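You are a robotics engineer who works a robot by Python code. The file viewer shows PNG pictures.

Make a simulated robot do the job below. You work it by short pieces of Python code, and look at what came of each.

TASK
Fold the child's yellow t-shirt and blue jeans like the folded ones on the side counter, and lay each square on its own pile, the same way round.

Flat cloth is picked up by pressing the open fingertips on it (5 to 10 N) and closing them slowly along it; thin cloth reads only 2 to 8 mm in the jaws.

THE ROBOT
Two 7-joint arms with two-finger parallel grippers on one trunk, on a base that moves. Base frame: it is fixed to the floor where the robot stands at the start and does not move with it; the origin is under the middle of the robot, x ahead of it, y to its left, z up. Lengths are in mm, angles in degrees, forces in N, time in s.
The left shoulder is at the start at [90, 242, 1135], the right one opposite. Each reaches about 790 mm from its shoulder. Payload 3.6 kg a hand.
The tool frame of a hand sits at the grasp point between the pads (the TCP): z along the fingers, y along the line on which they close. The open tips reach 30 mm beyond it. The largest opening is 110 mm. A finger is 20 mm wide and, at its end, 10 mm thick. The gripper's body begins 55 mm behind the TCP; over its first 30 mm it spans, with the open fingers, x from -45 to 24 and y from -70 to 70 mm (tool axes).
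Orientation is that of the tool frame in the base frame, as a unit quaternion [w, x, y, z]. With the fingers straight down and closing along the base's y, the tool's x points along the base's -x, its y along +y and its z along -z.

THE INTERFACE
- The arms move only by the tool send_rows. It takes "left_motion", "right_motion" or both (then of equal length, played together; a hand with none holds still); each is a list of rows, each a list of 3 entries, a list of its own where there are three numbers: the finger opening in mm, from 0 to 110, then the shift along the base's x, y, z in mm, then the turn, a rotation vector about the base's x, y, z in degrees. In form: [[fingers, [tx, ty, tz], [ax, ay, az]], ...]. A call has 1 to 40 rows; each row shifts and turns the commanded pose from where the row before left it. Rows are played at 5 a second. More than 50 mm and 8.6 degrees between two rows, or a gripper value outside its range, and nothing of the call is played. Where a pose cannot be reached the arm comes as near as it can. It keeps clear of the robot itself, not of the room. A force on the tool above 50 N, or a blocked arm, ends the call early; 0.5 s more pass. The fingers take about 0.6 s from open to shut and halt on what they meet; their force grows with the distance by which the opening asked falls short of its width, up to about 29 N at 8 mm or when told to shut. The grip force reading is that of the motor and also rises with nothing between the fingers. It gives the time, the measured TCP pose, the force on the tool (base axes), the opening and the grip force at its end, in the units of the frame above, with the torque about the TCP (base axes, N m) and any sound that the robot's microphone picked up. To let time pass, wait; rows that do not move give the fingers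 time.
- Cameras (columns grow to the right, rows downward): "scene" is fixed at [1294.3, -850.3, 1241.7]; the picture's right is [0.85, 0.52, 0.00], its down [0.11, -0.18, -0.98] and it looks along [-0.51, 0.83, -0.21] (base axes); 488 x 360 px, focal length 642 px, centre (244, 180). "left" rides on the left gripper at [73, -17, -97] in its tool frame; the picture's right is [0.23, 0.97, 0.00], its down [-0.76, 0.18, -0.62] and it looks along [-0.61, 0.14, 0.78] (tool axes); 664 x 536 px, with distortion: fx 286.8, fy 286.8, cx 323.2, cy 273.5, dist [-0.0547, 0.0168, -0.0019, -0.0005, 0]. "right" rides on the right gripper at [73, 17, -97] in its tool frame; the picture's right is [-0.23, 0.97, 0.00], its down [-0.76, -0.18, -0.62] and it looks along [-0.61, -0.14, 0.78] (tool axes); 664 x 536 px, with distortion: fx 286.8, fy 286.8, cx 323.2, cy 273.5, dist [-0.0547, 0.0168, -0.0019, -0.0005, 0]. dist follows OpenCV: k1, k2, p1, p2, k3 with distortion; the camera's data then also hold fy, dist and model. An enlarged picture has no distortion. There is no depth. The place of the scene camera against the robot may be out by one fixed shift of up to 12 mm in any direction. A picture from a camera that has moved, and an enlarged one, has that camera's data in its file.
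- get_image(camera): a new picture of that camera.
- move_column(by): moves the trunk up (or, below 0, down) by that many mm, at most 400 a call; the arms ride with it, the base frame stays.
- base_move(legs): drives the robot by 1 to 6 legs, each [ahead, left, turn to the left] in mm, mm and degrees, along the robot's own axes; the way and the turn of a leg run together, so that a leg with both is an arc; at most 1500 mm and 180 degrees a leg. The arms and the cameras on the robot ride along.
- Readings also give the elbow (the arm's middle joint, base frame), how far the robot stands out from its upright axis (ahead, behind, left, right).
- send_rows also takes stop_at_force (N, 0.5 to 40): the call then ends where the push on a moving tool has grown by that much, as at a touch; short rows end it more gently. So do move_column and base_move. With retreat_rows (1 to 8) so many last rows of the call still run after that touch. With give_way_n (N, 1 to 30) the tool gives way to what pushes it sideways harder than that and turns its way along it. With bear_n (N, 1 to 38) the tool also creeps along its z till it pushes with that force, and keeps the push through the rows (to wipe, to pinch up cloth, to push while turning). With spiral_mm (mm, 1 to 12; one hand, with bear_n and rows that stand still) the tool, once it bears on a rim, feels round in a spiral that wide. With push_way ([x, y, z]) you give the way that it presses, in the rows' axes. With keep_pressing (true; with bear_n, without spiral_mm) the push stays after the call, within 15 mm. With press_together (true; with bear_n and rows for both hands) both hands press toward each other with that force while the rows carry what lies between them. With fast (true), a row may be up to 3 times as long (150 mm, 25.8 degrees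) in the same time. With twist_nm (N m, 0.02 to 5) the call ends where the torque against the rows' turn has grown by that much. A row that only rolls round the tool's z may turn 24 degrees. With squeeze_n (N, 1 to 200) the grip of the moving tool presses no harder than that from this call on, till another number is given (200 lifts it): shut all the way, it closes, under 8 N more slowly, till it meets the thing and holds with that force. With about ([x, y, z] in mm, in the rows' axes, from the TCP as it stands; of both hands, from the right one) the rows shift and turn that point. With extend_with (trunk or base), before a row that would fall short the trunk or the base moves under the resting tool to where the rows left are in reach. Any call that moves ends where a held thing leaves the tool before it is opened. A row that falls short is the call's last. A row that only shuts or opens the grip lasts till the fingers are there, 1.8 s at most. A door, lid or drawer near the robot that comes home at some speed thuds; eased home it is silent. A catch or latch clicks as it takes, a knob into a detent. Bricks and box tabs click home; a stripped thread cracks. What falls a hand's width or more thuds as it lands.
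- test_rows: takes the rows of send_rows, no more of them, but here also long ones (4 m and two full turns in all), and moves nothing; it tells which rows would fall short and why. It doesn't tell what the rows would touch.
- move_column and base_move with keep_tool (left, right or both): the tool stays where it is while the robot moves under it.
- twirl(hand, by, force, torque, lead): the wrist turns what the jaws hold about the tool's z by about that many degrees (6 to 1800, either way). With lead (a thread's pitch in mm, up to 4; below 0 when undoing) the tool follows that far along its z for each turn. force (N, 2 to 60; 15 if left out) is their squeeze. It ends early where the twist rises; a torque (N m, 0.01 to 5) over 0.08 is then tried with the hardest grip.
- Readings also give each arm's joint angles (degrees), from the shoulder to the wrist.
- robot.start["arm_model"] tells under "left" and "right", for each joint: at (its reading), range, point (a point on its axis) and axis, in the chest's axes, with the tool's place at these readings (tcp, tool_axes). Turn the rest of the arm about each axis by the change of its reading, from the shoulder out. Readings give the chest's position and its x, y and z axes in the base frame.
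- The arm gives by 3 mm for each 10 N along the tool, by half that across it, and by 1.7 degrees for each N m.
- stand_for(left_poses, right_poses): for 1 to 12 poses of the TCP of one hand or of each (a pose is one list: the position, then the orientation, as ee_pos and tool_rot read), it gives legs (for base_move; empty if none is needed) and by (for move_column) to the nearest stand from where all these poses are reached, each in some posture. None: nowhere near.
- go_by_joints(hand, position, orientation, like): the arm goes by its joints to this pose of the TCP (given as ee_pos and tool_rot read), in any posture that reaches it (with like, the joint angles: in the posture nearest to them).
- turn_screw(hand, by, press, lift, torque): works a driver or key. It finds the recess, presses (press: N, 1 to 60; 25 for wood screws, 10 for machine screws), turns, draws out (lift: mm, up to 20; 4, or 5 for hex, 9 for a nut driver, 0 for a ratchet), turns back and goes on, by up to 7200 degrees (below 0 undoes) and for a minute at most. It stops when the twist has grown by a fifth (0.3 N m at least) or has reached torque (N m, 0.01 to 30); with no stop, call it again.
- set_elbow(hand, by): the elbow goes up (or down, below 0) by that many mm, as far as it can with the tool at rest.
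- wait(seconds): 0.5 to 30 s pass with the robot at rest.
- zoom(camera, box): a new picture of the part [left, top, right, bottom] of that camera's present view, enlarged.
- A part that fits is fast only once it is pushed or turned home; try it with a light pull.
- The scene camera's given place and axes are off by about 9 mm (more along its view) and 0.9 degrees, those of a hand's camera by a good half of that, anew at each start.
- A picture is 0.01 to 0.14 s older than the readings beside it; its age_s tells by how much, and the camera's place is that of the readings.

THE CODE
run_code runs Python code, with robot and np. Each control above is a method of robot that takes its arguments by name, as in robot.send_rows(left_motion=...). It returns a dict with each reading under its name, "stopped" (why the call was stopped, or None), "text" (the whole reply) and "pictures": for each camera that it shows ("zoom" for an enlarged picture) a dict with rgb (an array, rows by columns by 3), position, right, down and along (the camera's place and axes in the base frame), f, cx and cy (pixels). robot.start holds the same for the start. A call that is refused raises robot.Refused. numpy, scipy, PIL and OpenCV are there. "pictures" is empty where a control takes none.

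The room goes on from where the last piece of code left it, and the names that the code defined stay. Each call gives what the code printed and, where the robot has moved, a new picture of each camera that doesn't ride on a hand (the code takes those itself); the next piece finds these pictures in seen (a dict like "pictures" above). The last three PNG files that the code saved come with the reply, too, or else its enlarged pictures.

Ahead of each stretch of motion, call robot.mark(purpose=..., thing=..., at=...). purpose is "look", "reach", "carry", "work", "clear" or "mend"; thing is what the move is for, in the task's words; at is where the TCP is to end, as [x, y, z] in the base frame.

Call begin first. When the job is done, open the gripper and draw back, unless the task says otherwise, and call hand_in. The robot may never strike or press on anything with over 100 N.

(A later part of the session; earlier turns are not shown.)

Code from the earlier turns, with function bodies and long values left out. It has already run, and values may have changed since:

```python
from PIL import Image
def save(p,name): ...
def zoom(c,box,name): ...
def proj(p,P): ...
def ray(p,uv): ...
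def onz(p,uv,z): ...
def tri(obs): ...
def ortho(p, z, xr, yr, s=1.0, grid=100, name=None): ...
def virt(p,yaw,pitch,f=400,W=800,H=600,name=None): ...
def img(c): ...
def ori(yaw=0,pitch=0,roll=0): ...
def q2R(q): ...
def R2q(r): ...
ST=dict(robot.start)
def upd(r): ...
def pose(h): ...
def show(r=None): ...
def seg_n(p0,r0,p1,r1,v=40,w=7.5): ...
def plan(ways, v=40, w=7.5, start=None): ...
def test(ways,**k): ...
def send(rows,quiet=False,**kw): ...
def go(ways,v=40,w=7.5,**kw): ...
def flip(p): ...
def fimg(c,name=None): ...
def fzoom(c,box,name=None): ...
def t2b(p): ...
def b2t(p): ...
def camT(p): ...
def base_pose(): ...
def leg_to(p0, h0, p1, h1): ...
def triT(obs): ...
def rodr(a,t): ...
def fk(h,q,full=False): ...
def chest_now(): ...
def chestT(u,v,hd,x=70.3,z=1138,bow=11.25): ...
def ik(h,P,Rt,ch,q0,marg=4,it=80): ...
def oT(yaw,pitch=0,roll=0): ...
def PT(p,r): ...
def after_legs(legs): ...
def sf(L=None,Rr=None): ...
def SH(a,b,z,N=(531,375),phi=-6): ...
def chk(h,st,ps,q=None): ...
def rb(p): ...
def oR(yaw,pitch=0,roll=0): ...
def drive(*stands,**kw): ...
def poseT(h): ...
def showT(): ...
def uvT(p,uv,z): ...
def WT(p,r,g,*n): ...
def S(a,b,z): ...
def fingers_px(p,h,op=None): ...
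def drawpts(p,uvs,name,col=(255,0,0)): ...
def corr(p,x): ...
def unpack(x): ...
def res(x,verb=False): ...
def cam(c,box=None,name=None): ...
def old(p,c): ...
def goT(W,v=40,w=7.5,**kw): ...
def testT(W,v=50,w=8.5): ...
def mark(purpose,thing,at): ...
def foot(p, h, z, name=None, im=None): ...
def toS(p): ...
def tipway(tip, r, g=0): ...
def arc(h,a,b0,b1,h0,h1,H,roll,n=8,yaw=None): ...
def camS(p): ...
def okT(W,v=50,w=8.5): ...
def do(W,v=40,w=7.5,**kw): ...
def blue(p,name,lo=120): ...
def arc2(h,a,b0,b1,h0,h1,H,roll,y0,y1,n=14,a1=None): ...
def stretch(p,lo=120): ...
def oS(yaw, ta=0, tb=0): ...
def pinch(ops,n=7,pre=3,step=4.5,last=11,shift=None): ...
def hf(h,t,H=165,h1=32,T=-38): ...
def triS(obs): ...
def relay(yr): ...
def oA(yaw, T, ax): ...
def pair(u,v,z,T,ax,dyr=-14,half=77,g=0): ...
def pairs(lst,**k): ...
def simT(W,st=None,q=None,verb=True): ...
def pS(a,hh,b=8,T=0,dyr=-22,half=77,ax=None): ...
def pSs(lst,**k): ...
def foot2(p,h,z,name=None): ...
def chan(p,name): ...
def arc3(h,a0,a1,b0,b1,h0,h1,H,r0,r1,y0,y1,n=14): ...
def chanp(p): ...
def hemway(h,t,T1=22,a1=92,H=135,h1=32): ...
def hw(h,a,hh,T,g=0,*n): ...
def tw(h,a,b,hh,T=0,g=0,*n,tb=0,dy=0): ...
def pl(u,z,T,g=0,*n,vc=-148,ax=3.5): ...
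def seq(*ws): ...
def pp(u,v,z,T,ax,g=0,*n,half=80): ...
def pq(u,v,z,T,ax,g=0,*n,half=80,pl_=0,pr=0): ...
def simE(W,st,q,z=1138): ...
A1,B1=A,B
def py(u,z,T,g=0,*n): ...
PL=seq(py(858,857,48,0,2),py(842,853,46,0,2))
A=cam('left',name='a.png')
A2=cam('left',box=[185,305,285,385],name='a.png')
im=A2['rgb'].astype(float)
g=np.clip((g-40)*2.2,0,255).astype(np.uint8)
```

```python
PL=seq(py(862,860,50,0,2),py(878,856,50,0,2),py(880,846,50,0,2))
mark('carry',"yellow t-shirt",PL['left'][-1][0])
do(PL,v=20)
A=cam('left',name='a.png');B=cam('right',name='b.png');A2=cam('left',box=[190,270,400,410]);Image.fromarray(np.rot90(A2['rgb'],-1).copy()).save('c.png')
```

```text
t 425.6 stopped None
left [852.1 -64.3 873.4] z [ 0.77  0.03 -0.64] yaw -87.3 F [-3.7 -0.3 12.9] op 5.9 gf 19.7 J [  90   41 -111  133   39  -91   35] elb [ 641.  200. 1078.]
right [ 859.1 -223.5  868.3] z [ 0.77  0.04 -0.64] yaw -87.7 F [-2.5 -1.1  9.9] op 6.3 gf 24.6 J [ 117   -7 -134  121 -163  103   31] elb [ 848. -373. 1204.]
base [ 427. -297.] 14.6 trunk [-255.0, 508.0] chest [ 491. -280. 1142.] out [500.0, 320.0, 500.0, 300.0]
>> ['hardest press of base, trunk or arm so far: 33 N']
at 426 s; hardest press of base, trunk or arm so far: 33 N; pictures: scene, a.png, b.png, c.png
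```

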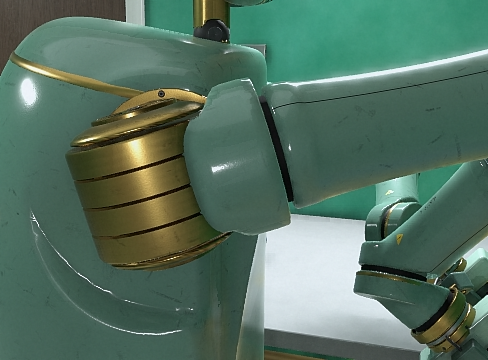

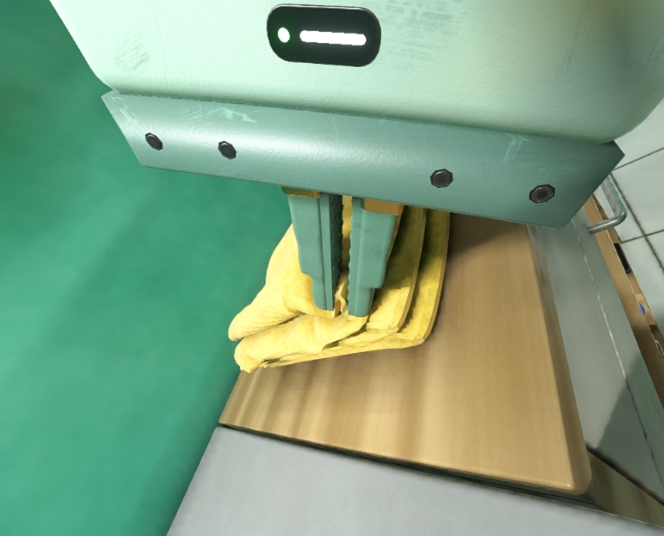

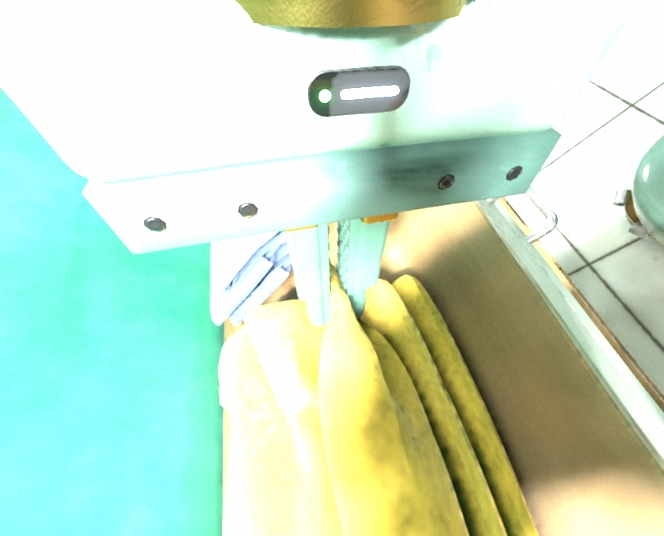

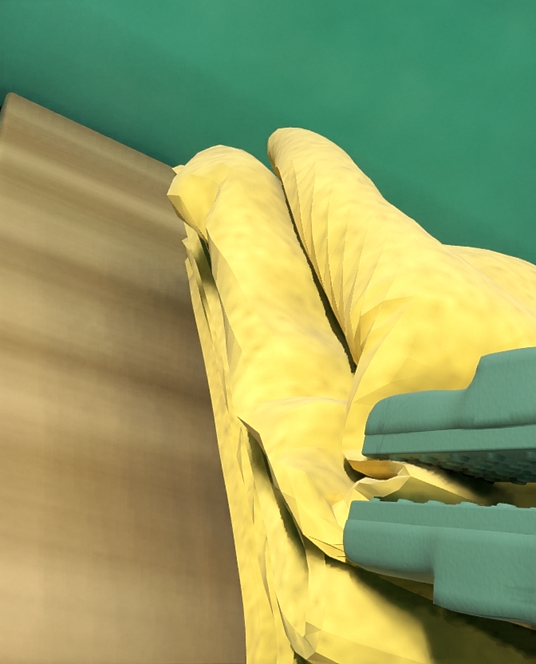

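```python
PL=seq(py(878,857,50,22,2),py(850,859,50,24,2),py(832,868,45,24,1),py(850,930,22,20,3),py(900,975,8,0,3))
simT(PL)
mark('clear',"yellow t-shirt",PL['left'][-1][0])
do(PL,v=30)
A=cam('left',name='a.png');B=cam('right',name='b.png');ortho(A,845,(800,1160),(-300,0),s=2.2,grid=50,name='c.png');
```

```text
left [852. -63. 879.] err 0.1 [  90.   41. -110.  133.   41.  -92.   34.] elb [ 640.  200. 1083.]
left [824. -64. 881.] err 0.0 [  89.   43. -111.  138.   40.  -97.   38.] elb [ 632.  206. 1077.]
left [807. -65. 892.] err 7.8 [  90.   43. -108.  140.   51.  -99.   36.] elb [ 633.  206. 1085.]
left [835. -64. 961.] err 0.0 [109.  40. -99. 128.  99. -93.  16.] elb [ 650.  197. 1170.]
left [ 892.  -61. 1008.] err 0.1 [ 115.   31.  -98.  102.  126. -100.   -0.] elb [ 680.  159. 1204.]
right [ 859. -223.  876.] err 0.0 [ 120.   -8. -134.  122. -160.  101.   33.] elb [ 840. -369. 1218.]
right [ 831. -224.  878.] err 0.0 [ 120.  -12. -132.  125. -159.  105.   35.] elb [ 831. -353. 1218.]
right [ 814. -225.  889.] err 0.0 [ 121.   -9. -127.  127. -155.  104.   33.] elb [ 837. -367. 1225.]
right [ 842. -224.  958.] err 0.0 [ 124.   13. -112.  121. -125.   89.    5.] elb [ 861. -475. 1252.]
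right [ 899. -221. 1005.] err 0.1 [ 125.   18. -109.  103. -104.   90.  -24.] elb [ 861. -505. 1256.]
t 428.8 stopped None
left [ 894.8  -61.  1002.7] z [ 0.13  0.01 -0.99] yaw -87.5 F [ 0.  -0.4  0.5] op 0.0 gf 21.0 J [115  30 -98 102 126 -99  -1] elb [ 683.  159. 1204.]
right [ 902.2 -221.4 1001.8] z [ 0.13  0.01 -0.99] yaw -87.4 F [-0.2  0.   0. ] op 0.0 gf 22.7 J [ 122   19 -105  103 -108   94  -25] elb [ 869. -508. 1242.]
base [ 427. -297.] 14.6 trunk [-255.0, 508.0] chest [ 494. -279. 1142.] out [560.0, 320.0, 440.0, 380.0]
>> ['hardest press of base, trunk or arm so far: 33 N']
at 429 s; hardest press of base, trunk or arm so far: 33 N; pictures: scene, a.png, b.png, c.png
```

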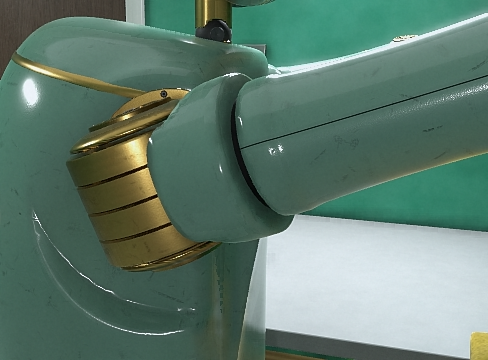

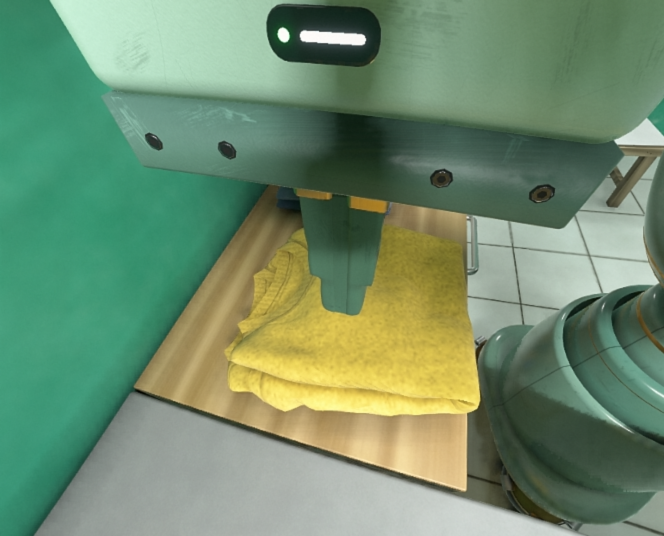

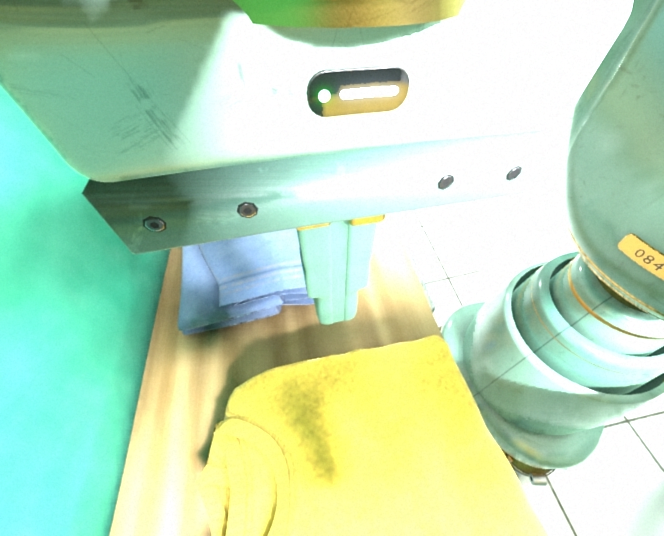

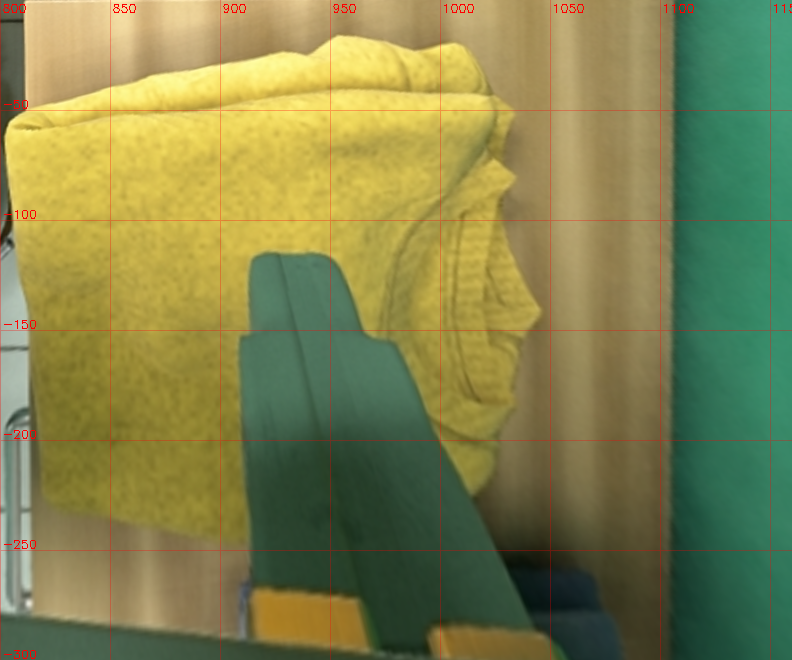

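```python
A2=cam('left',box=[200,215,500,440],name='a.png');B2=cam('right',box=[170,310,480,536],name='b.png');A3=cam('left',box=[205,240,345,420],name='c.png');print(A['position'],B['position'])
```

```text
[ 864.21190004   13.09537833 1098.9548381 ] [ 898.03551482 -144.95355321 1107.55821487]
at 429 s; hardest press of base, trunk or arm so far: 33 N; pictures: a.png, b.png, c.png
```

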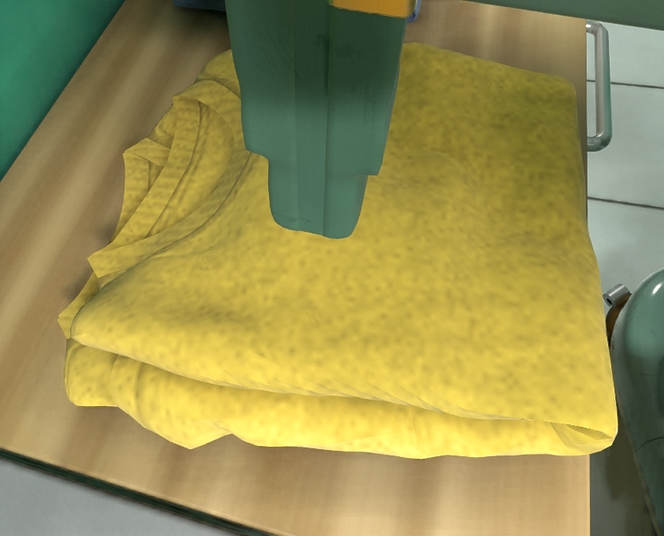

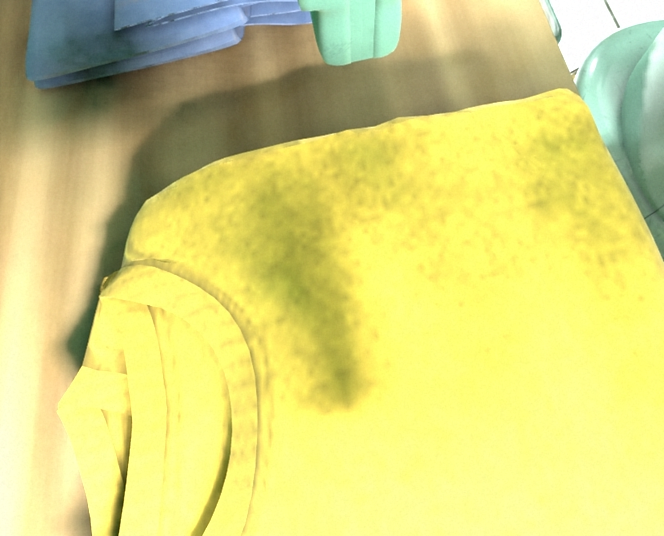

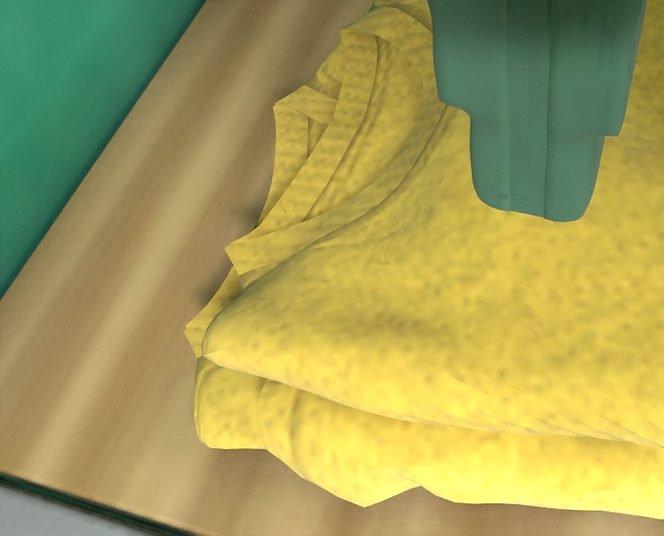

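```python
print('sample neck R',tri([(A3,(275,103)),(B2,(58,407))]))
print('my neck R',tri([(A3,(342,30)),(B2,(100,296))]))
print('my fold R',tri([(A2,(572,82)),(B2,(578,93))]))
print('blue corner',onz(B,np.array([180.,329]),832),onz(B1,np.array([197.,374]),832))
for z in (820,828,836): print(z,onz(A3,np.array([275.,103]),z),onz(A3,np.array([185.,330]),z),'before',onz(A1,np.array([250.,305]),z),onz(A1,np.array([218.,367]),z))
Z1=cam('scene',box=[448,320,488,360],name='a.png')
print(onz(Z1,np.array([200.,120]),850))
```

```text
sample neck R (array([1071.6, -166.4,  805.8]), [2.0, 2.0])
my neck R (array([1048.6, -202. ,  821. ]), [1.6, 1.6])
my fold R (array([ 818.8, -235.9,  838.5]), [0.9, 0.9])
blue corner [1090.284867  -313.3801859  832.       ] [1091.9738831  -315.17087852  832.        ]
820 [1063.87608007 -157.78612725  820.        ] [1050.03453832  -56.48369641  820.        ] before [1077.10981886 -180.299618    820.        ] [1070.35662811  -78.88572758  820.        ]
828 [1058.15001541 -152.88550586  828.        ] [1044.70542801  -54.48827449  828.        ] before [1071.60582232 -176.90606169  828.        ] [1064.99718551  -77.66296403  828.        ]
836 [1052.42395075 -147.98488448  836.        ] [1039.37631769  -52.49285257  836.        ] before [1066.10182579 -173.51250538  836.        ] [1059.63774292  -76.44020049  836.        ]
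[784.50220938 -39.14407684 850.        ]
at 429 s; hardest press of base, trunk or arm so far: 33 N; pictures: a.png
```

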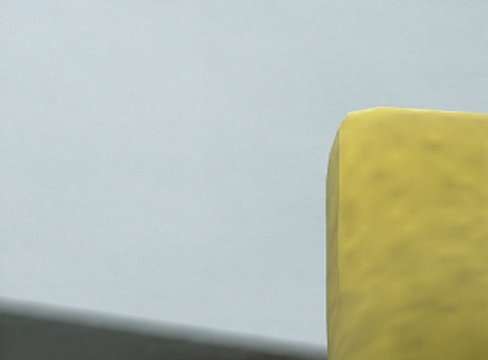

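```python
def py2(u,z,T,g=0,*n): return pq(u,-135+(u-880)*0.12,z,T,7,g,*n)
Wt=seq(pq(790,-143,900,40,5),pq(780,-143,862,55,5),pq(835,-140,848,55,5),pq(870,-138,930,40,5),py2(930,1030,20),py2(1060,1035,31),py2(1015,999,37),py2(935,937,45),py2(865,862,50),py2(845,865,20))
q={h:np.array(ST[h+'_joint angles']) for h in('left','right')}
for st in [(427,-297,14.6),(380,-300,14.6),(360,-300,16),(370,-330,20),(345,-300,18)]:
    o,E,EL=simE(Wt,st,q);print(st,E,[(round(EL[h][:,2].min()),round(EL[h][:,2].max())) for h in EL])
```

```text
(427, -297, 14.6) {'left': [49, 53, 7, 0, 0, 0, 0, 0, 0, 0], 'right': [0, 18, 6, 0, 0, 0, 0, 0, 0, 0]} [(1048, 1305), (1208, 1303)]
(380, -300, 14.6) {'left': [12, 21, 0, 0, 0, 0, 0, 0, 0, 0], 'right': [0, 3, 0, 0, 0, 0, 0, 0, 0, 0]} [(1057, 1243), (1221, 1311)]
(360, -300, 16) {'left': [0, 1, 0, 0, 0, 0, 0, 0, 0, 0], 'right': [0, 0, 0, 0, 0, 0, 0, 0, 0, 0]} [(1073, 1243), (1227, 1313)]
(370, -330, 20) {'left': [0, 0, 0, 0, 0, 0, 0, 0, 0, 0], 'right': [0, 0, 0, 0, 0, 0, 0, 0, 0, 0]} [(1065, 1234), (1214, 1300)]
(345, -300, 18) {'left': [0, 0, 0, 0, 0, 0, 0, 0, 0, 0], 'right': [0, 0, 4, 0, 0, 0, 0, 0, 0, 0]} [(1072, 1236), (1227, 1311)]
at 429 s; hardest press of base, trunk or arm so far: 33 N; pictures: none, as the robot has not moved
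```

```python
st3=(365,-326,19)
W=seq(pq(790,-143,915,35,5,50),pq(770,-144,872,54,5,56))
mark('mend',"yellow t-shirt",W['left'][-1][0])
drive(st3)
simT(W)
do(W)
A=cam('left',name='a.png');B=cam('right',name='b.png');A2=cam('left',box=[190,240,430,440]);Image.fromarray(np.rot90(A2['rgb'],-1).copy()).save('c.png');print(A['position'])
```

```text
t 430.1 stopped None
left [ 811.8  -54.4 1003.8] z [ 0.13  0.02 -0.99] yaw -83.2 F [-0.2 -0.7  0.6] op 0.0 gf 21.1 J [115  30 -98 102 126 -99  -1] elb [ 585.  148. 1204.]
right [ 831.5 -213.9 1002.8] z [ 0.14  0.02 -0.99] yaw -83.1 F [-0.4 -0.2  0. ] op 0.0 gf 23.1 J [ 122   19 -105  103 -108   94  -25] elb [ 821. -501. 1242.]
base [ 364. -324.] 19.2 trunk [-255.0, 508.0] chest [ 429. -303. 1142.] out [560.0, 310.0, 440.0, 380.0]
>> ['hardest press of base, trunk or arm so far: 33 N']
left [766. -65. 943.] err 0.0 [ 105.   41. -103.  133.   76.  -90.   22.] elb [ 546.  188. 1149.]
left [739. -66. 893.] err 4.2 [  88.   43. -111.  140.   35.  -98.   37.] elb [ 527.  193. 1073.]
right [ 780. -224.  940.] err 0.2 [ 124.    7. -118.  125. -141.   96.   17.] elb [ 806. -439. 1250.]
right [ 753. -226.  890.] err 0.1 [ 121.  -15. -132.  126. -159.  111.   37.] elb [ 759. -334. 1224.]
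TEST: right hand would fall short: row 7 (row 7: the arm would meet the robot's body; short by 4.0 mm and 1.0 degrees; the last pose is in reach with the trunk moved by 50.0 mm; with extend_with the robot looks for a place from which the rows are in reach)
Traceback (most recent call last):
  File "code165", line 6, in <module>
    do(W)
    ~~^^^
  File "code32", line 10, in do
    if not okT(W): raise SystemExit('not in reach')
                   ^^^^^^^^^^^^^^^^^^^^^^^^^^^^^^^^
SystemExit: not in reach
at 430 s; hardest press of base, trunk or arm so far: 33 N; pictures: scene
```

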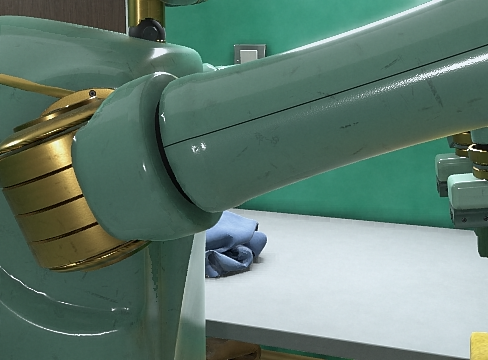

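```python
Aq,Bq=A,B
W=seq(pq(795,-143,915,32,5,50),pq(784,-144,876,47,5,56))
do(W)
A=cam('left',name='a.png');B=cam('right',name='b.png');A2=cam('left',box=[190,240,430,440]);Image.fromarray(np.rot90(A2['rgb'],-1).copy()).save('c.png');print(A['position'])
```

```text
t 432.3 stopped None
left [756.4 -65.5 898.7] z [ 0.73  0.06 -0.68] yaw -85.1 F [-1.3 -0.6  0.8] op 56.0 gf 0.2 J [  92   43 -108  138   48  -94   32] elb [ 537.  192. 1093.]
right [ 769.9 -225.   895.5] z [ 0.73  0.06 -0.68] yaw -84.9 F [ 0.3 -0.4 -0.1] op 56.0 gf 0.1 J [ 121   -6 -128  126 -156  105   30] elb [ 788. -376. 1226.]
base [ 364. -324.] 19.2 trunk [-255.0, 508.0] chest [ 430. -303. 1142.] out [500.0, 310.0, 500.0, 300.0]
>> ['hardest press of base, trunk or arm so far: 33 N']
[668.67984451   2.79900576 955.74966848]
at 432 s; hardest press of base, trunk or arm so far: 33 N; pictures: scene, a.png, b.png, c.png
```

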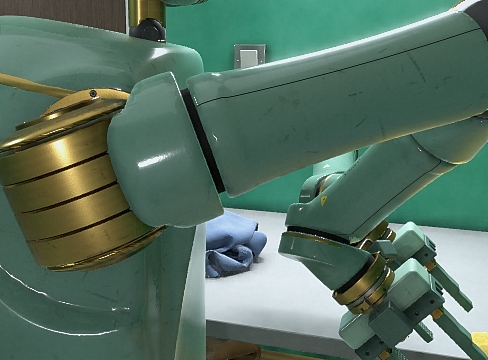

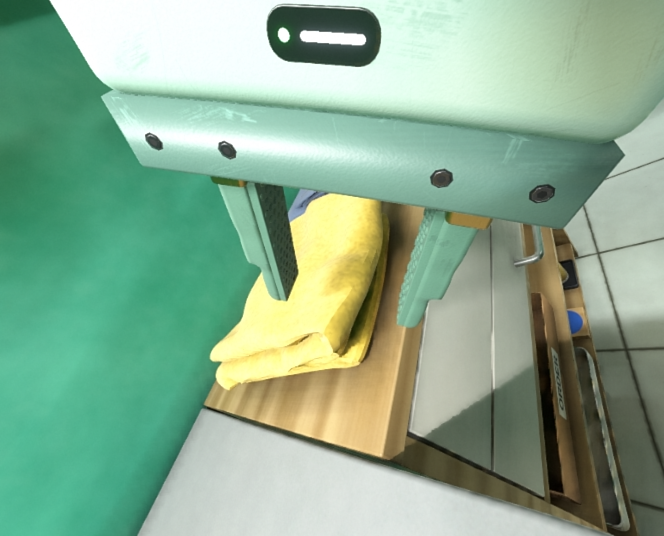

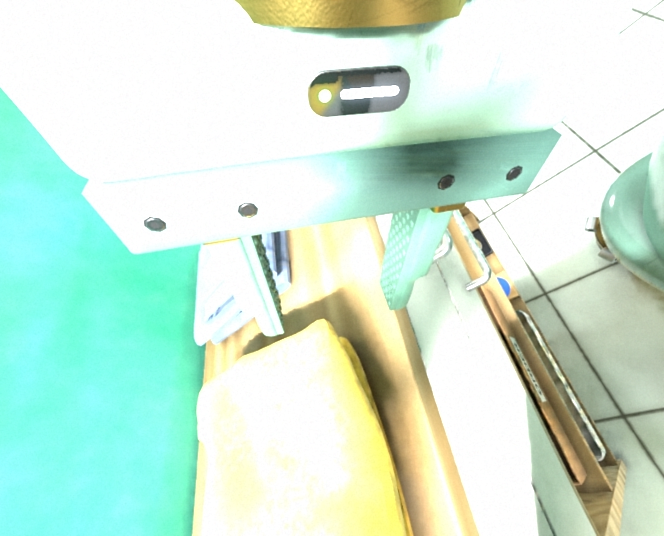

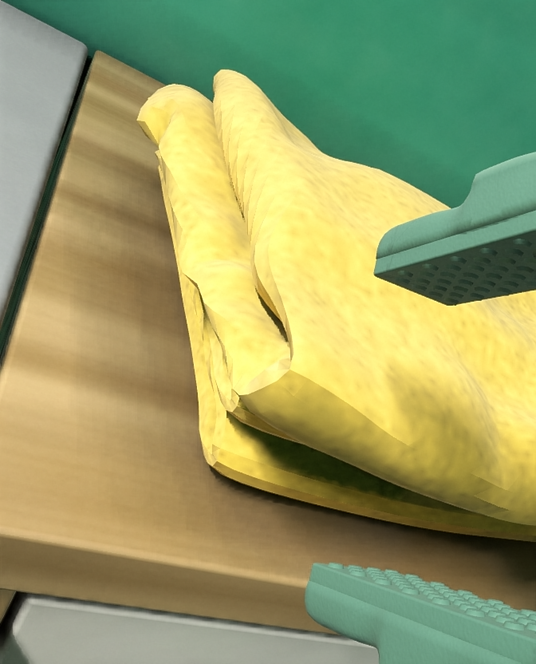

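```python
def unrot(x,y): return (y,535-x)   # rotated picture px -> zoom px
print('my fold L',tri([(Aq,(479,403)),(A2,unrot(270,385))]),tri([(Aq,(475,408)),(A2,unrot(243,393))]))
print('my fold R',tri([(Bq,(441,338)),(B,(324,321))]))
for z in (800,806,812): print(z,'low sample L',onz(A2,np.array(unrot(212,466),float),z).round(),'R',onz(B,np.array([345.,337]),z).round())
for z in (820,826,832): print(z,'top sample L',onz(A2,np.array(unrot(233,412),float),z).round())
print('counter corner',onz(A,np.array([387.,457]),797))
print('my sh L',tri([(Aq,(232,362)),(A2,unrot(218,72))]),'base tip',tri([(Aq,(285,412)),(A2,unrot(139,120))]))
B2=cam('right',box=[250,290,430,440]);chan(B2,'b.png')
```

```text
my fold L (array([806.7, -52.1, 860.1]), [2.9, 2.9]) (array([808.2, -48.7, 854.7]), [3.5, 3.5])
my fold R (array([ 823.2, -231.2,  852.2]), [0.4, 0.4])
800 low sample L [842. -60. 800.] R [ 854. -240.  800.]
806 low sample L [835. -57. 806.] R [ 849. -237.  806.]
812 low sample L [828. -55. 812.] R [ 843. -234.  812.]
820 top sample L [844. -58. 820.]
826 top sample L [837. -55. 826.]
832 top sample L [829. -53. 832.]
counter corner [800.43144387  -2.45234891 797.        ]
my sh L (array([1010.7,  -39. ,  859.5]), [0.4, 0.4]) base tip (array([951.6, -14.9, 848.1]), [0.1, 0.1])
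at 432 s; hardest press of base, trunk or arm so far: 33 N; pictures: b.png
```

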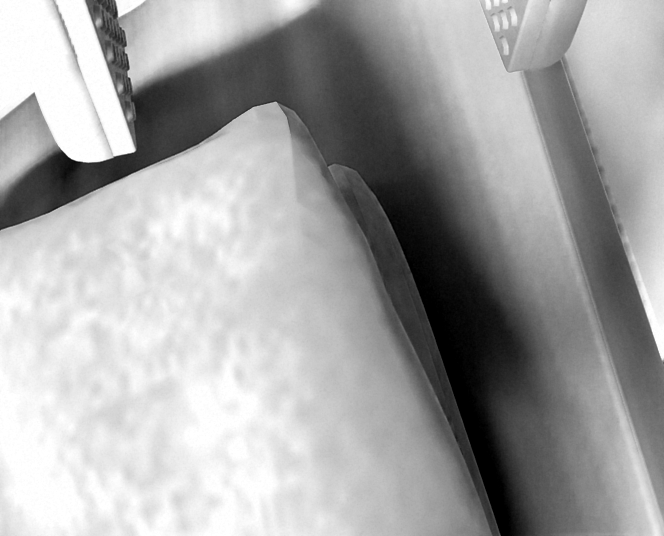

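```python
W=seq(pq(805,-143,860,50,6,44,2),pq(835,-140.5,853,50,6,40,3),pq(836,-140.5,853,50,6,18,2),pq(836,-140.5,853,50,6,0,2))
mark('mend',"yellow t-shirt",W['left'][-1][0])
do(W)
A=cam('left',name='a.png');B=cam('right',name='b.png')
```

```text
t 439.9 stopped None
left [804.7 -62.5 875.2] z [ 0.76  0.08 -0.65] yaw -83.8 F [-1.3 -0.5  1.3] op 8.4 gf 5.6 J [  90   38 -108  126   41  -86   29] elb [ 552.  179. 1081.]
right [ 821.5 -222.8  872.8] z [ 0.76  0.08 -0.64] yaw -84.2 F [-0.1 -0.5  0.6] op 8.8 gf 5.8 J [ 118   -4 -134  119 -162   99   29] elb [ 799. -388. 1210.]
base [ 364. -324.] 19.2 trunk [-255.0, 508.0] chest [ 430. -303. 1142.] out [530.0, 310.0, 480.0, 300.0]
>> ['hardest press of base, trunk or arm so far: 33 N']
at 440 s; hardest press of base, trunk or arm so far: 33 N; pictures: scene, a.png, b.png
```

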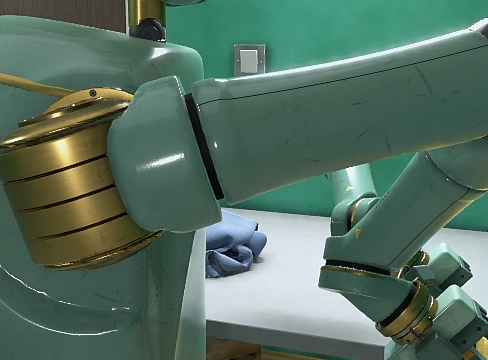

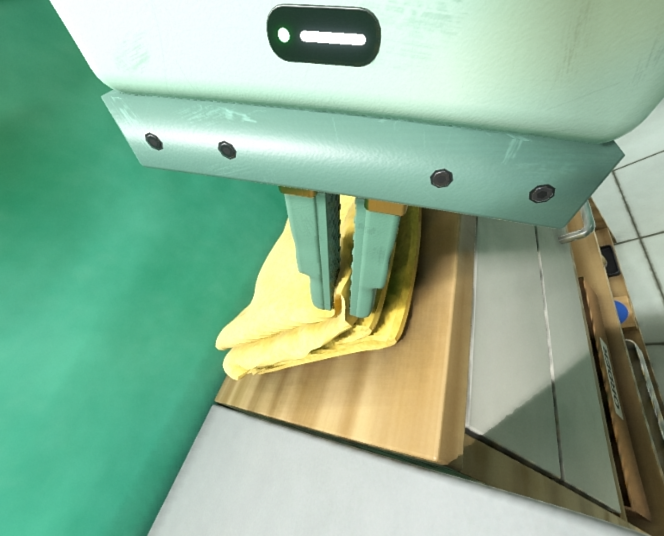

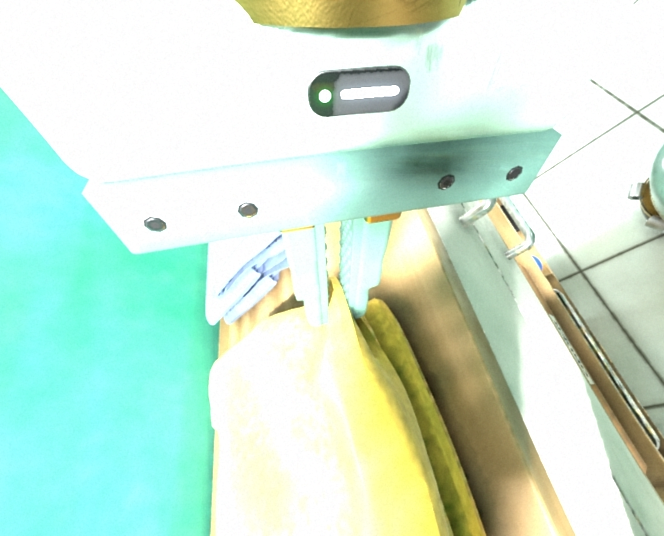

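```python
W=seq(pq(842,-140,920,45,6,0),pq(870,-137,995,35,6.5,0),pq(905,-133,1055,24,7,0))
simT(W)
do(W,v=30)
robot.wait(seconds=0.5)
A=cam('left',name='a.png');B=cam('right',name='b.png');ortho(A,828,(780,1160),(-300,20),s=2.2,grid=50,name='c.png');
```

```text
left [813. -63. 944.] err 0.0 [ 102.   39. -103.  128.   62.  -87.   24.] elb [ 559.  181. 1134.]
left [ 844.  -59. 1023.] err 0.1 [115.  35. -98. 116.  92. -87.   9.] elb [ 569.  164. 1199.]
left [ 883.  -55. 1085.] err 0.1 [121.  26. -96.  93. 117. -94.  -6.] elb [ 591.  128. 1238.]
right [ 829. -222.  941.] err 0.3 [ 127.    5. -126.  123. -149.   94.   20.] elb [ 800. -433. 1261.]
right [ 862. -218. 1020.] err 0.0 [ 134.   15. -117.  115. -127.   86.   -3.] elb [ 796. -491. 1295.]
right [ 903. -214. 1082.] err 0.1 [ 137.   18. -113.   97. -108.   88.  -29.] elb [ 790. -506. 1307.]
t 442.2 stopped None
left [ 883.1  -55.8 1085.5] z [ 0.41  0.05 -0.91] yaw -83.1 F [-0.6 -0.3  0.3] op 8.0 gf 4.5 J [120  26 -94  94 116 -95  -5] elb [ 593.  130. 1233.]
right [ 903.  -214.1 1082. ] z [ 0.4   0.06 -0.91] yaw -83.0 F [ 0.2 -0.1 -0.6] op 8.4 gf 5.0 J [ 135   18 -111   98 -110   90  -29] elb [ 795. -510. 1300.]
base [ 364. -324.] 19.2 trunk [-255.0, 508.0] chest [ 430. -303. 1141.] out [610.0, 310.0, 420.0, 380.0]
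>> ['hardest press of base, trunk or arm so far: 33 N']
at 443 s; hardest press of base, trunk or arm so far: 33 N; pictures: scene, a.png, b.png, c.png
```

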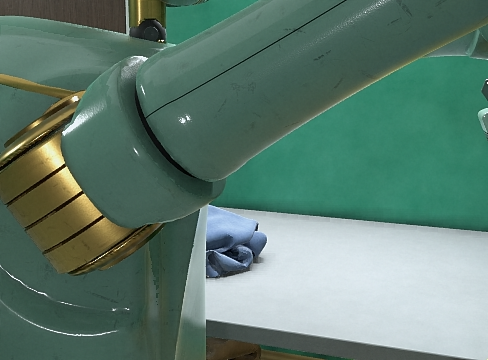

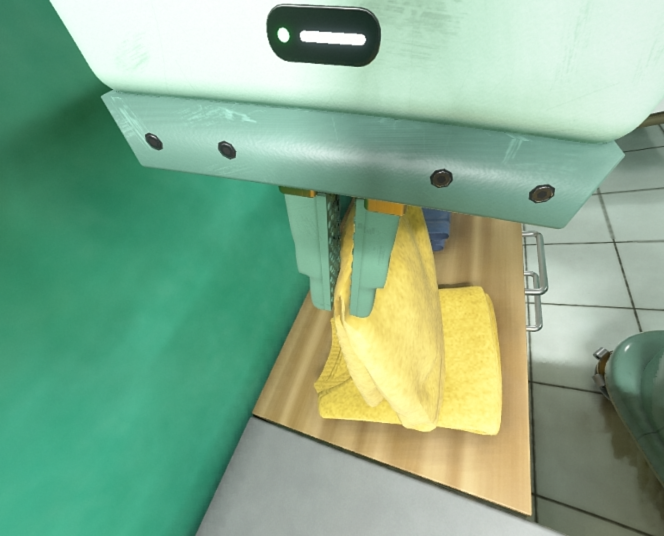

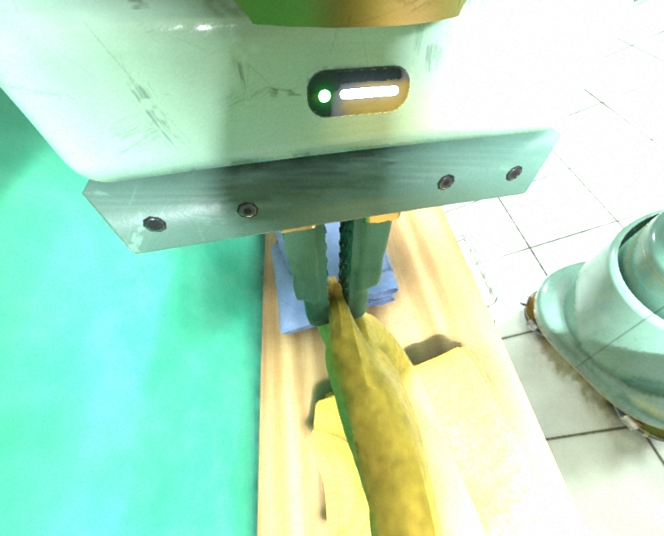

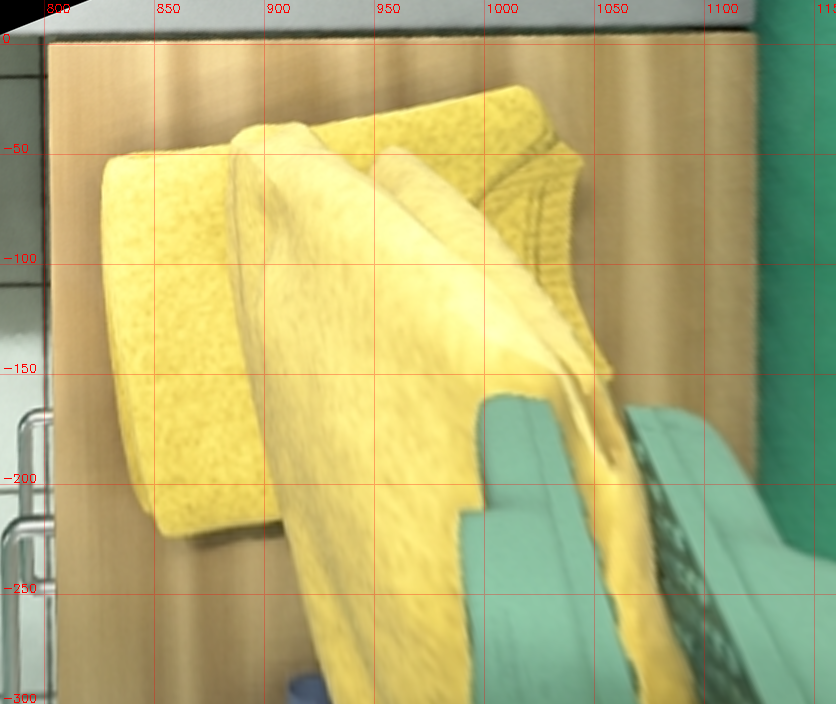

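```python
def ps(s,z,T,g=0,*n,dv=0,ax=8.3): return pq(838+s*np.cos(np.radians(ax)),-140+dv+s*np.sin(np.radians(ax)),z,T,ax,g,*n)
W=seq(ps(170,1058,32),ps(246,1046,38,0,3),ps(246,1044,38,0,3),ps(226,1026,39,0,2),ps(190,1010,40,0,2),ps(145,983,42,0,3),ps(105,946,45,0,3),ps(72,905,47,0,3),ps(48,880,49,0,2))
simT(W)
mark('carry',"yellow t-shirt",ps(26,862,50)['left'][0])
do(W,v=30)
A=cam('left',name='a.png');B=cam('right',name='b.png');A2=cam('left',box=[205,260,435,420]);Image.fromarray(np.rot90(A2['rgb'],-1).copy()).save('c.png');print(A['position'])
```

```text
left [ 979.  -39. 1086.] err 0.0 [114.  17. -91.  71. 104. -88. -19.] elb [ 631.   89. 1207.]
left [1052.  -28. 1073.] err 0.1 [109.   6. -88.  47.  95. -77. -35.] elb [ 661.   36. 1182.]
left [1052.  -28. 1071.] err 0.0 [109.   6. -88.  47.  95. -77. -35.] elb [ 661.   36. 1181.]
left [1031.  -31. 1052.] err 0.1 [108.  12. -90.  60.  91. -75. -26.] elb [ 649.   67. 1176.]
left [ 995.  -36. 1036.] err 0.1 [108.  19. -93.  76.  87. -76. -15.] elb [ 630.  101. 1174.]
left [ 950.  -43. 1008.] err 0.2 [107.  26. -96.  93.  79. -76.  -3.] elb [ 609.  131. 1166.]
left [909. -49. 970.] err 0.1 [ 104.   31. -100.  106.   68.  -78.    9.] elb [ 592.  151. 1148.]
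left [876. -54. 928.] err 0.1 [  99.   33. -103.  113.   57.  -80.   18.] elb [ 582.  161. 1122.]
left [852. -57. 903.] err 0.0 [  95.   35. -105.  118.   50.  -83.   25.] elb [ 573.  166. 1102.]
right [1002. -197. 1083.] err 0.0 [ 130.   14. -115.   79. -114.   83.  -39.] elb [ 805. -482. 1276.]
right [1075. -186. 1070.] err 0.3 [ 123.    9. -116.   62. -117.   75.  -44.] elb [ 813. -453. 1243.]
right [1075. -186. 1068.] err 0.0 [ 123.    9. -116.   62. -117.   75.  -44.] elb [ 814. -452. 1242.]
right [1054. -189. 1049.] err 0.0 [ 124.   12. -117.   71. -121.   74.  -35.] elb [ 816. -465. 1244.]
right [1018. -195. 1033.] err 0.1 [ 125.   14. -119.   84. -126.   75.  -25.] elb [ 815. -480. 1253.]
right [ 973. -201. 1005.] err 0.1 [ 127.   15. -121.   97. -134.   77.  -11.] elb [ 814. -485. 1257.]
right [ 932. -207.  967.] err 0.2 [ 126.   13. -125.  107. -145.   81.    2.] elb [ 815. -474. 1251.]
right [ 899. -212.  925.] err 0.1 [ 122.    9. -129.  112. -154.   86.   13.] elb [ 816. -453. 1234.]
right [ 875. -216.  900.] err 0.0 [ 120.    5. -132.  115. -160.   91.   19.] elb [ 815. -432. 1221.]
t 448.4 stopped None
left [851.4 -56.6 902.3] z [ 0.74  0.11 -0.66] yaw -81.5 F [-1.  -0.4  1. ] op 8.0 gf 4.1 J [  95   35 -104  118   50  -83   24] elb [ 573.  167. 1101.]
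right [ 874.9 -215.1  900. ] z [ 0.75  0.11 -0.66] yaw -81.6 F [ 0.1 -0.2  0.2] op 8.4 gf 5.2 J [ 119    6 -130  115 -161   92   18] elb [ 817. -436. 1217.]
base [ 364. -324.] 19.2 trunk [-255.0, 508.0] chest [ 430. -302. 1141.] out [580.0, 310.0, 460.0, 320.0]
>> ['hardest press of base, trunk or arm so far: 33 N']
[757.88444891   6.12728134 956.68421785]
at 449 s; hardest press of base, trunk or arm so far: 33 N; pictures: scene, a.png, b.png, c.png
```

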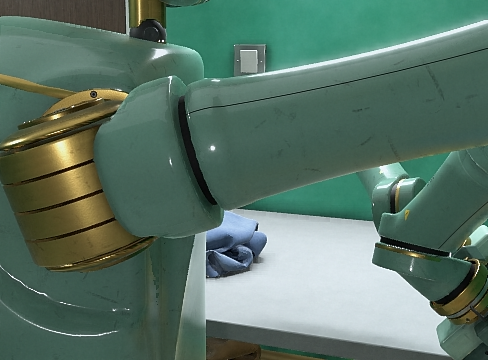

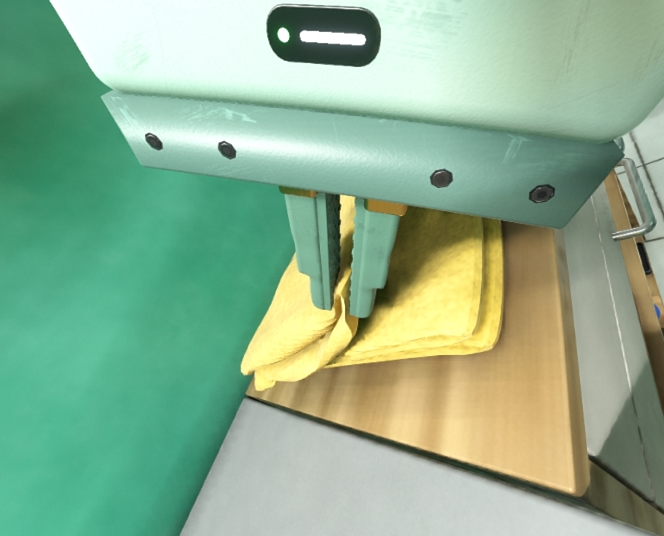

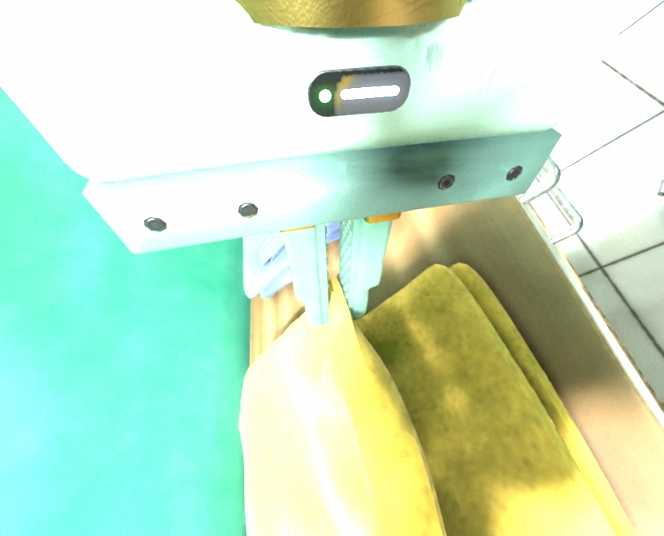

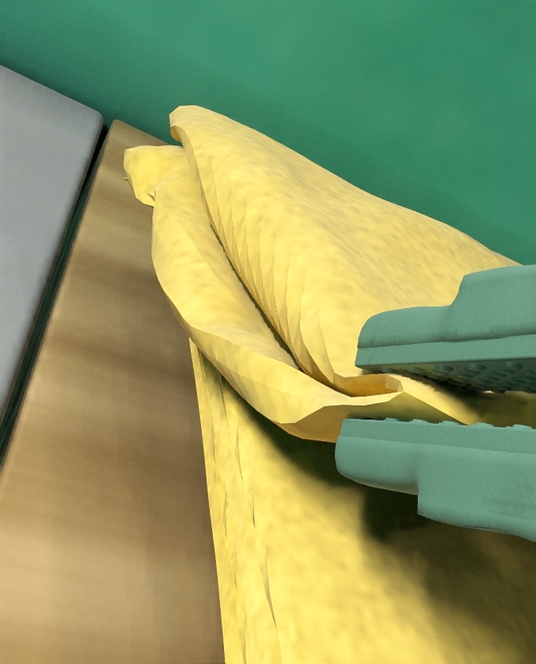

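```python
for nm,uv in dict(base=(124,152),hemc=(124,180),sh=(172,115),side=(153,260)).items():
    print(nm,[onz(A2,np.array(unrot(*uv),float),z).round()[:2] for z in (830,845,860)])
ortho(A,845,(800,1160),(-300,20),s=2.2,grid=50,name='a.png');ortho(B,845,(800,1160),(-300,20),s=2.2,grid=50,name='b.png');print(B['position'])
```

```text
base [array([1050.,   -2.]), array([ 1.015e+03, -1.000e+00]), array([981.,  -0.])]
hemc [array([1029.,   -5.]), array([997.,  -3.]), array([965.,  -2.])]
sh [array([1104.,  -15.]), array([1063.,  -12.]), array([1022.,  -10.])]
side [array([986., -18.]), array([959., -15.]), array([932., -12.])]
[ 794.60134888 -149.17467642  978.85001408]
at 449 s; hardest press of base, trunk or arm so far: 33 N; pictures: a.png, b.png
```

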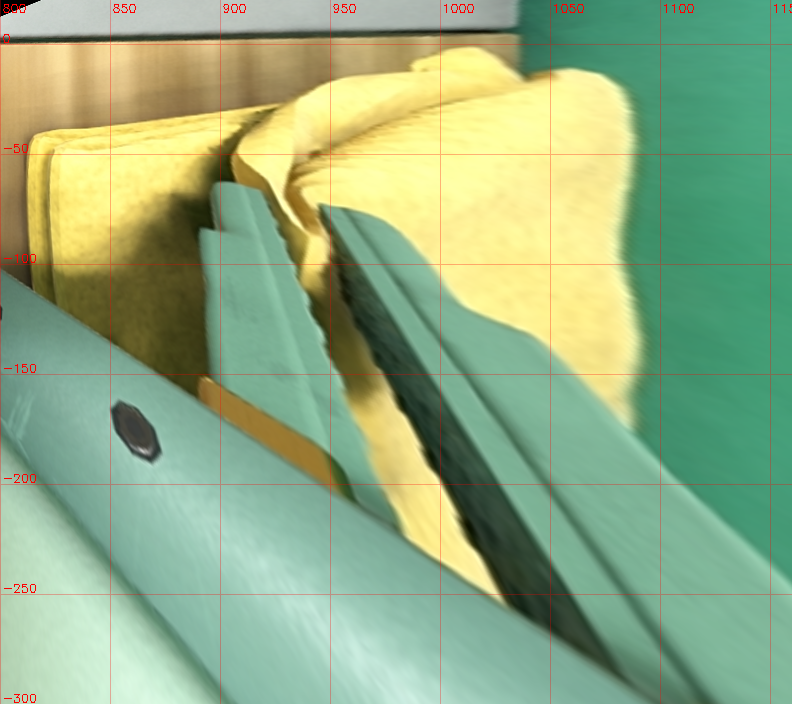

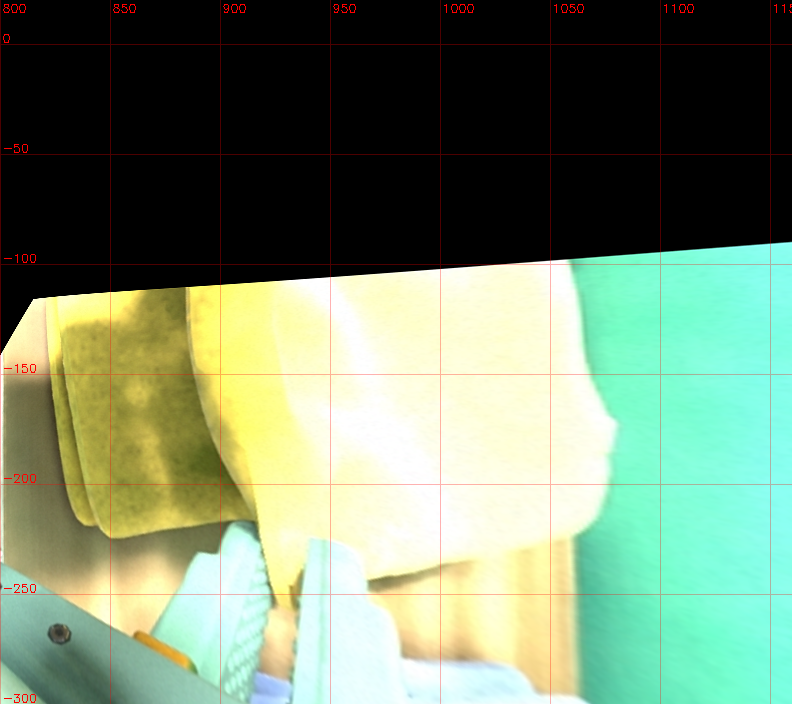

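```python
W=seq(ps(29,864,50,0,3,dv=-2))
do(W,v=20)
if max(abs(ST[h+'_contact_force'][2]) for h in W)<3:
    W=seq(ps(28,868,42,22,2,dv=-2),ps(14,868,25,38,3,dv=-2),ps(6,872,12,44,2,dv=-2),ps(10,920,8,44,2,dv=-2),ps(55,985,6,30,3))
    mark('clear',"yellow t-shirt",W['left'][-1][0])
    do(W,v=30)
A=cam('left',name='a.png');B=cam('right',name='b.png');ortho(A,850,(780,1160),(-300,20),s=2.2,grid=50,name='c.png');
```

```text
t 450.4 stopped None
left [831.8 -62.  886.8] z [ 0.76  0.11 -0.64] yaw -81.6 F [-0.7 -0.   1. ] op 8.0 gf 5.0 J [  92   35 -106  122   45  -87   29] elb [ 568.  167. 1086.]
right [ 855.2 -219.8  883.2] z [ 0.76  0.11 -0.64] yaw -81.6 F [ 0.2 -0.1  0.2] op 8.4 gf 5.0 J [ 118    2 -134  117 -164   95   23] elb [ 812. -416. 1212.]
base [ 364. -324.] 19.2 trunk [-255.0, 508.0] chest [ 429. -302. 1142.] out [560.0, 310.0, 460.0, 310.0]
>> ['hardest press of base, trunk or arm so far: 33 N']
t 453.1 stopped None
left [ 877.9  -54.1 1017.3] z [ 0.11  0.01 -0.99] yaw -81.9 F [ 0.4 -0.3  0.2] op 30.4 gf 0.0 J [ 115   21  -99   81  130 -102  -10] elb [ 618.  108. 1207.]
right [ 901.4 -212.  1014.8] z [ 0.1   0.01 -1.  ] yaw -81.8 F [ 0.   0.1 -0.1] op 30.4 gf 0.1 J [ 125   17 -111   87  -99   92  -42] elb [ 817. -492. 1251.]
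base [ 364. -324.] 19.2 trunk [-255.0, 508.0] chest [ 430. -303. 1142.] out [630.0, 310.0, 390.0, 380.0]
>> ['hardest press of base, trunk or arm so far: 33 N']
at 453 s; hardest press of base, trunk or arm so far: 33 N; pictures: scene, a.png, b.png, c.png
```

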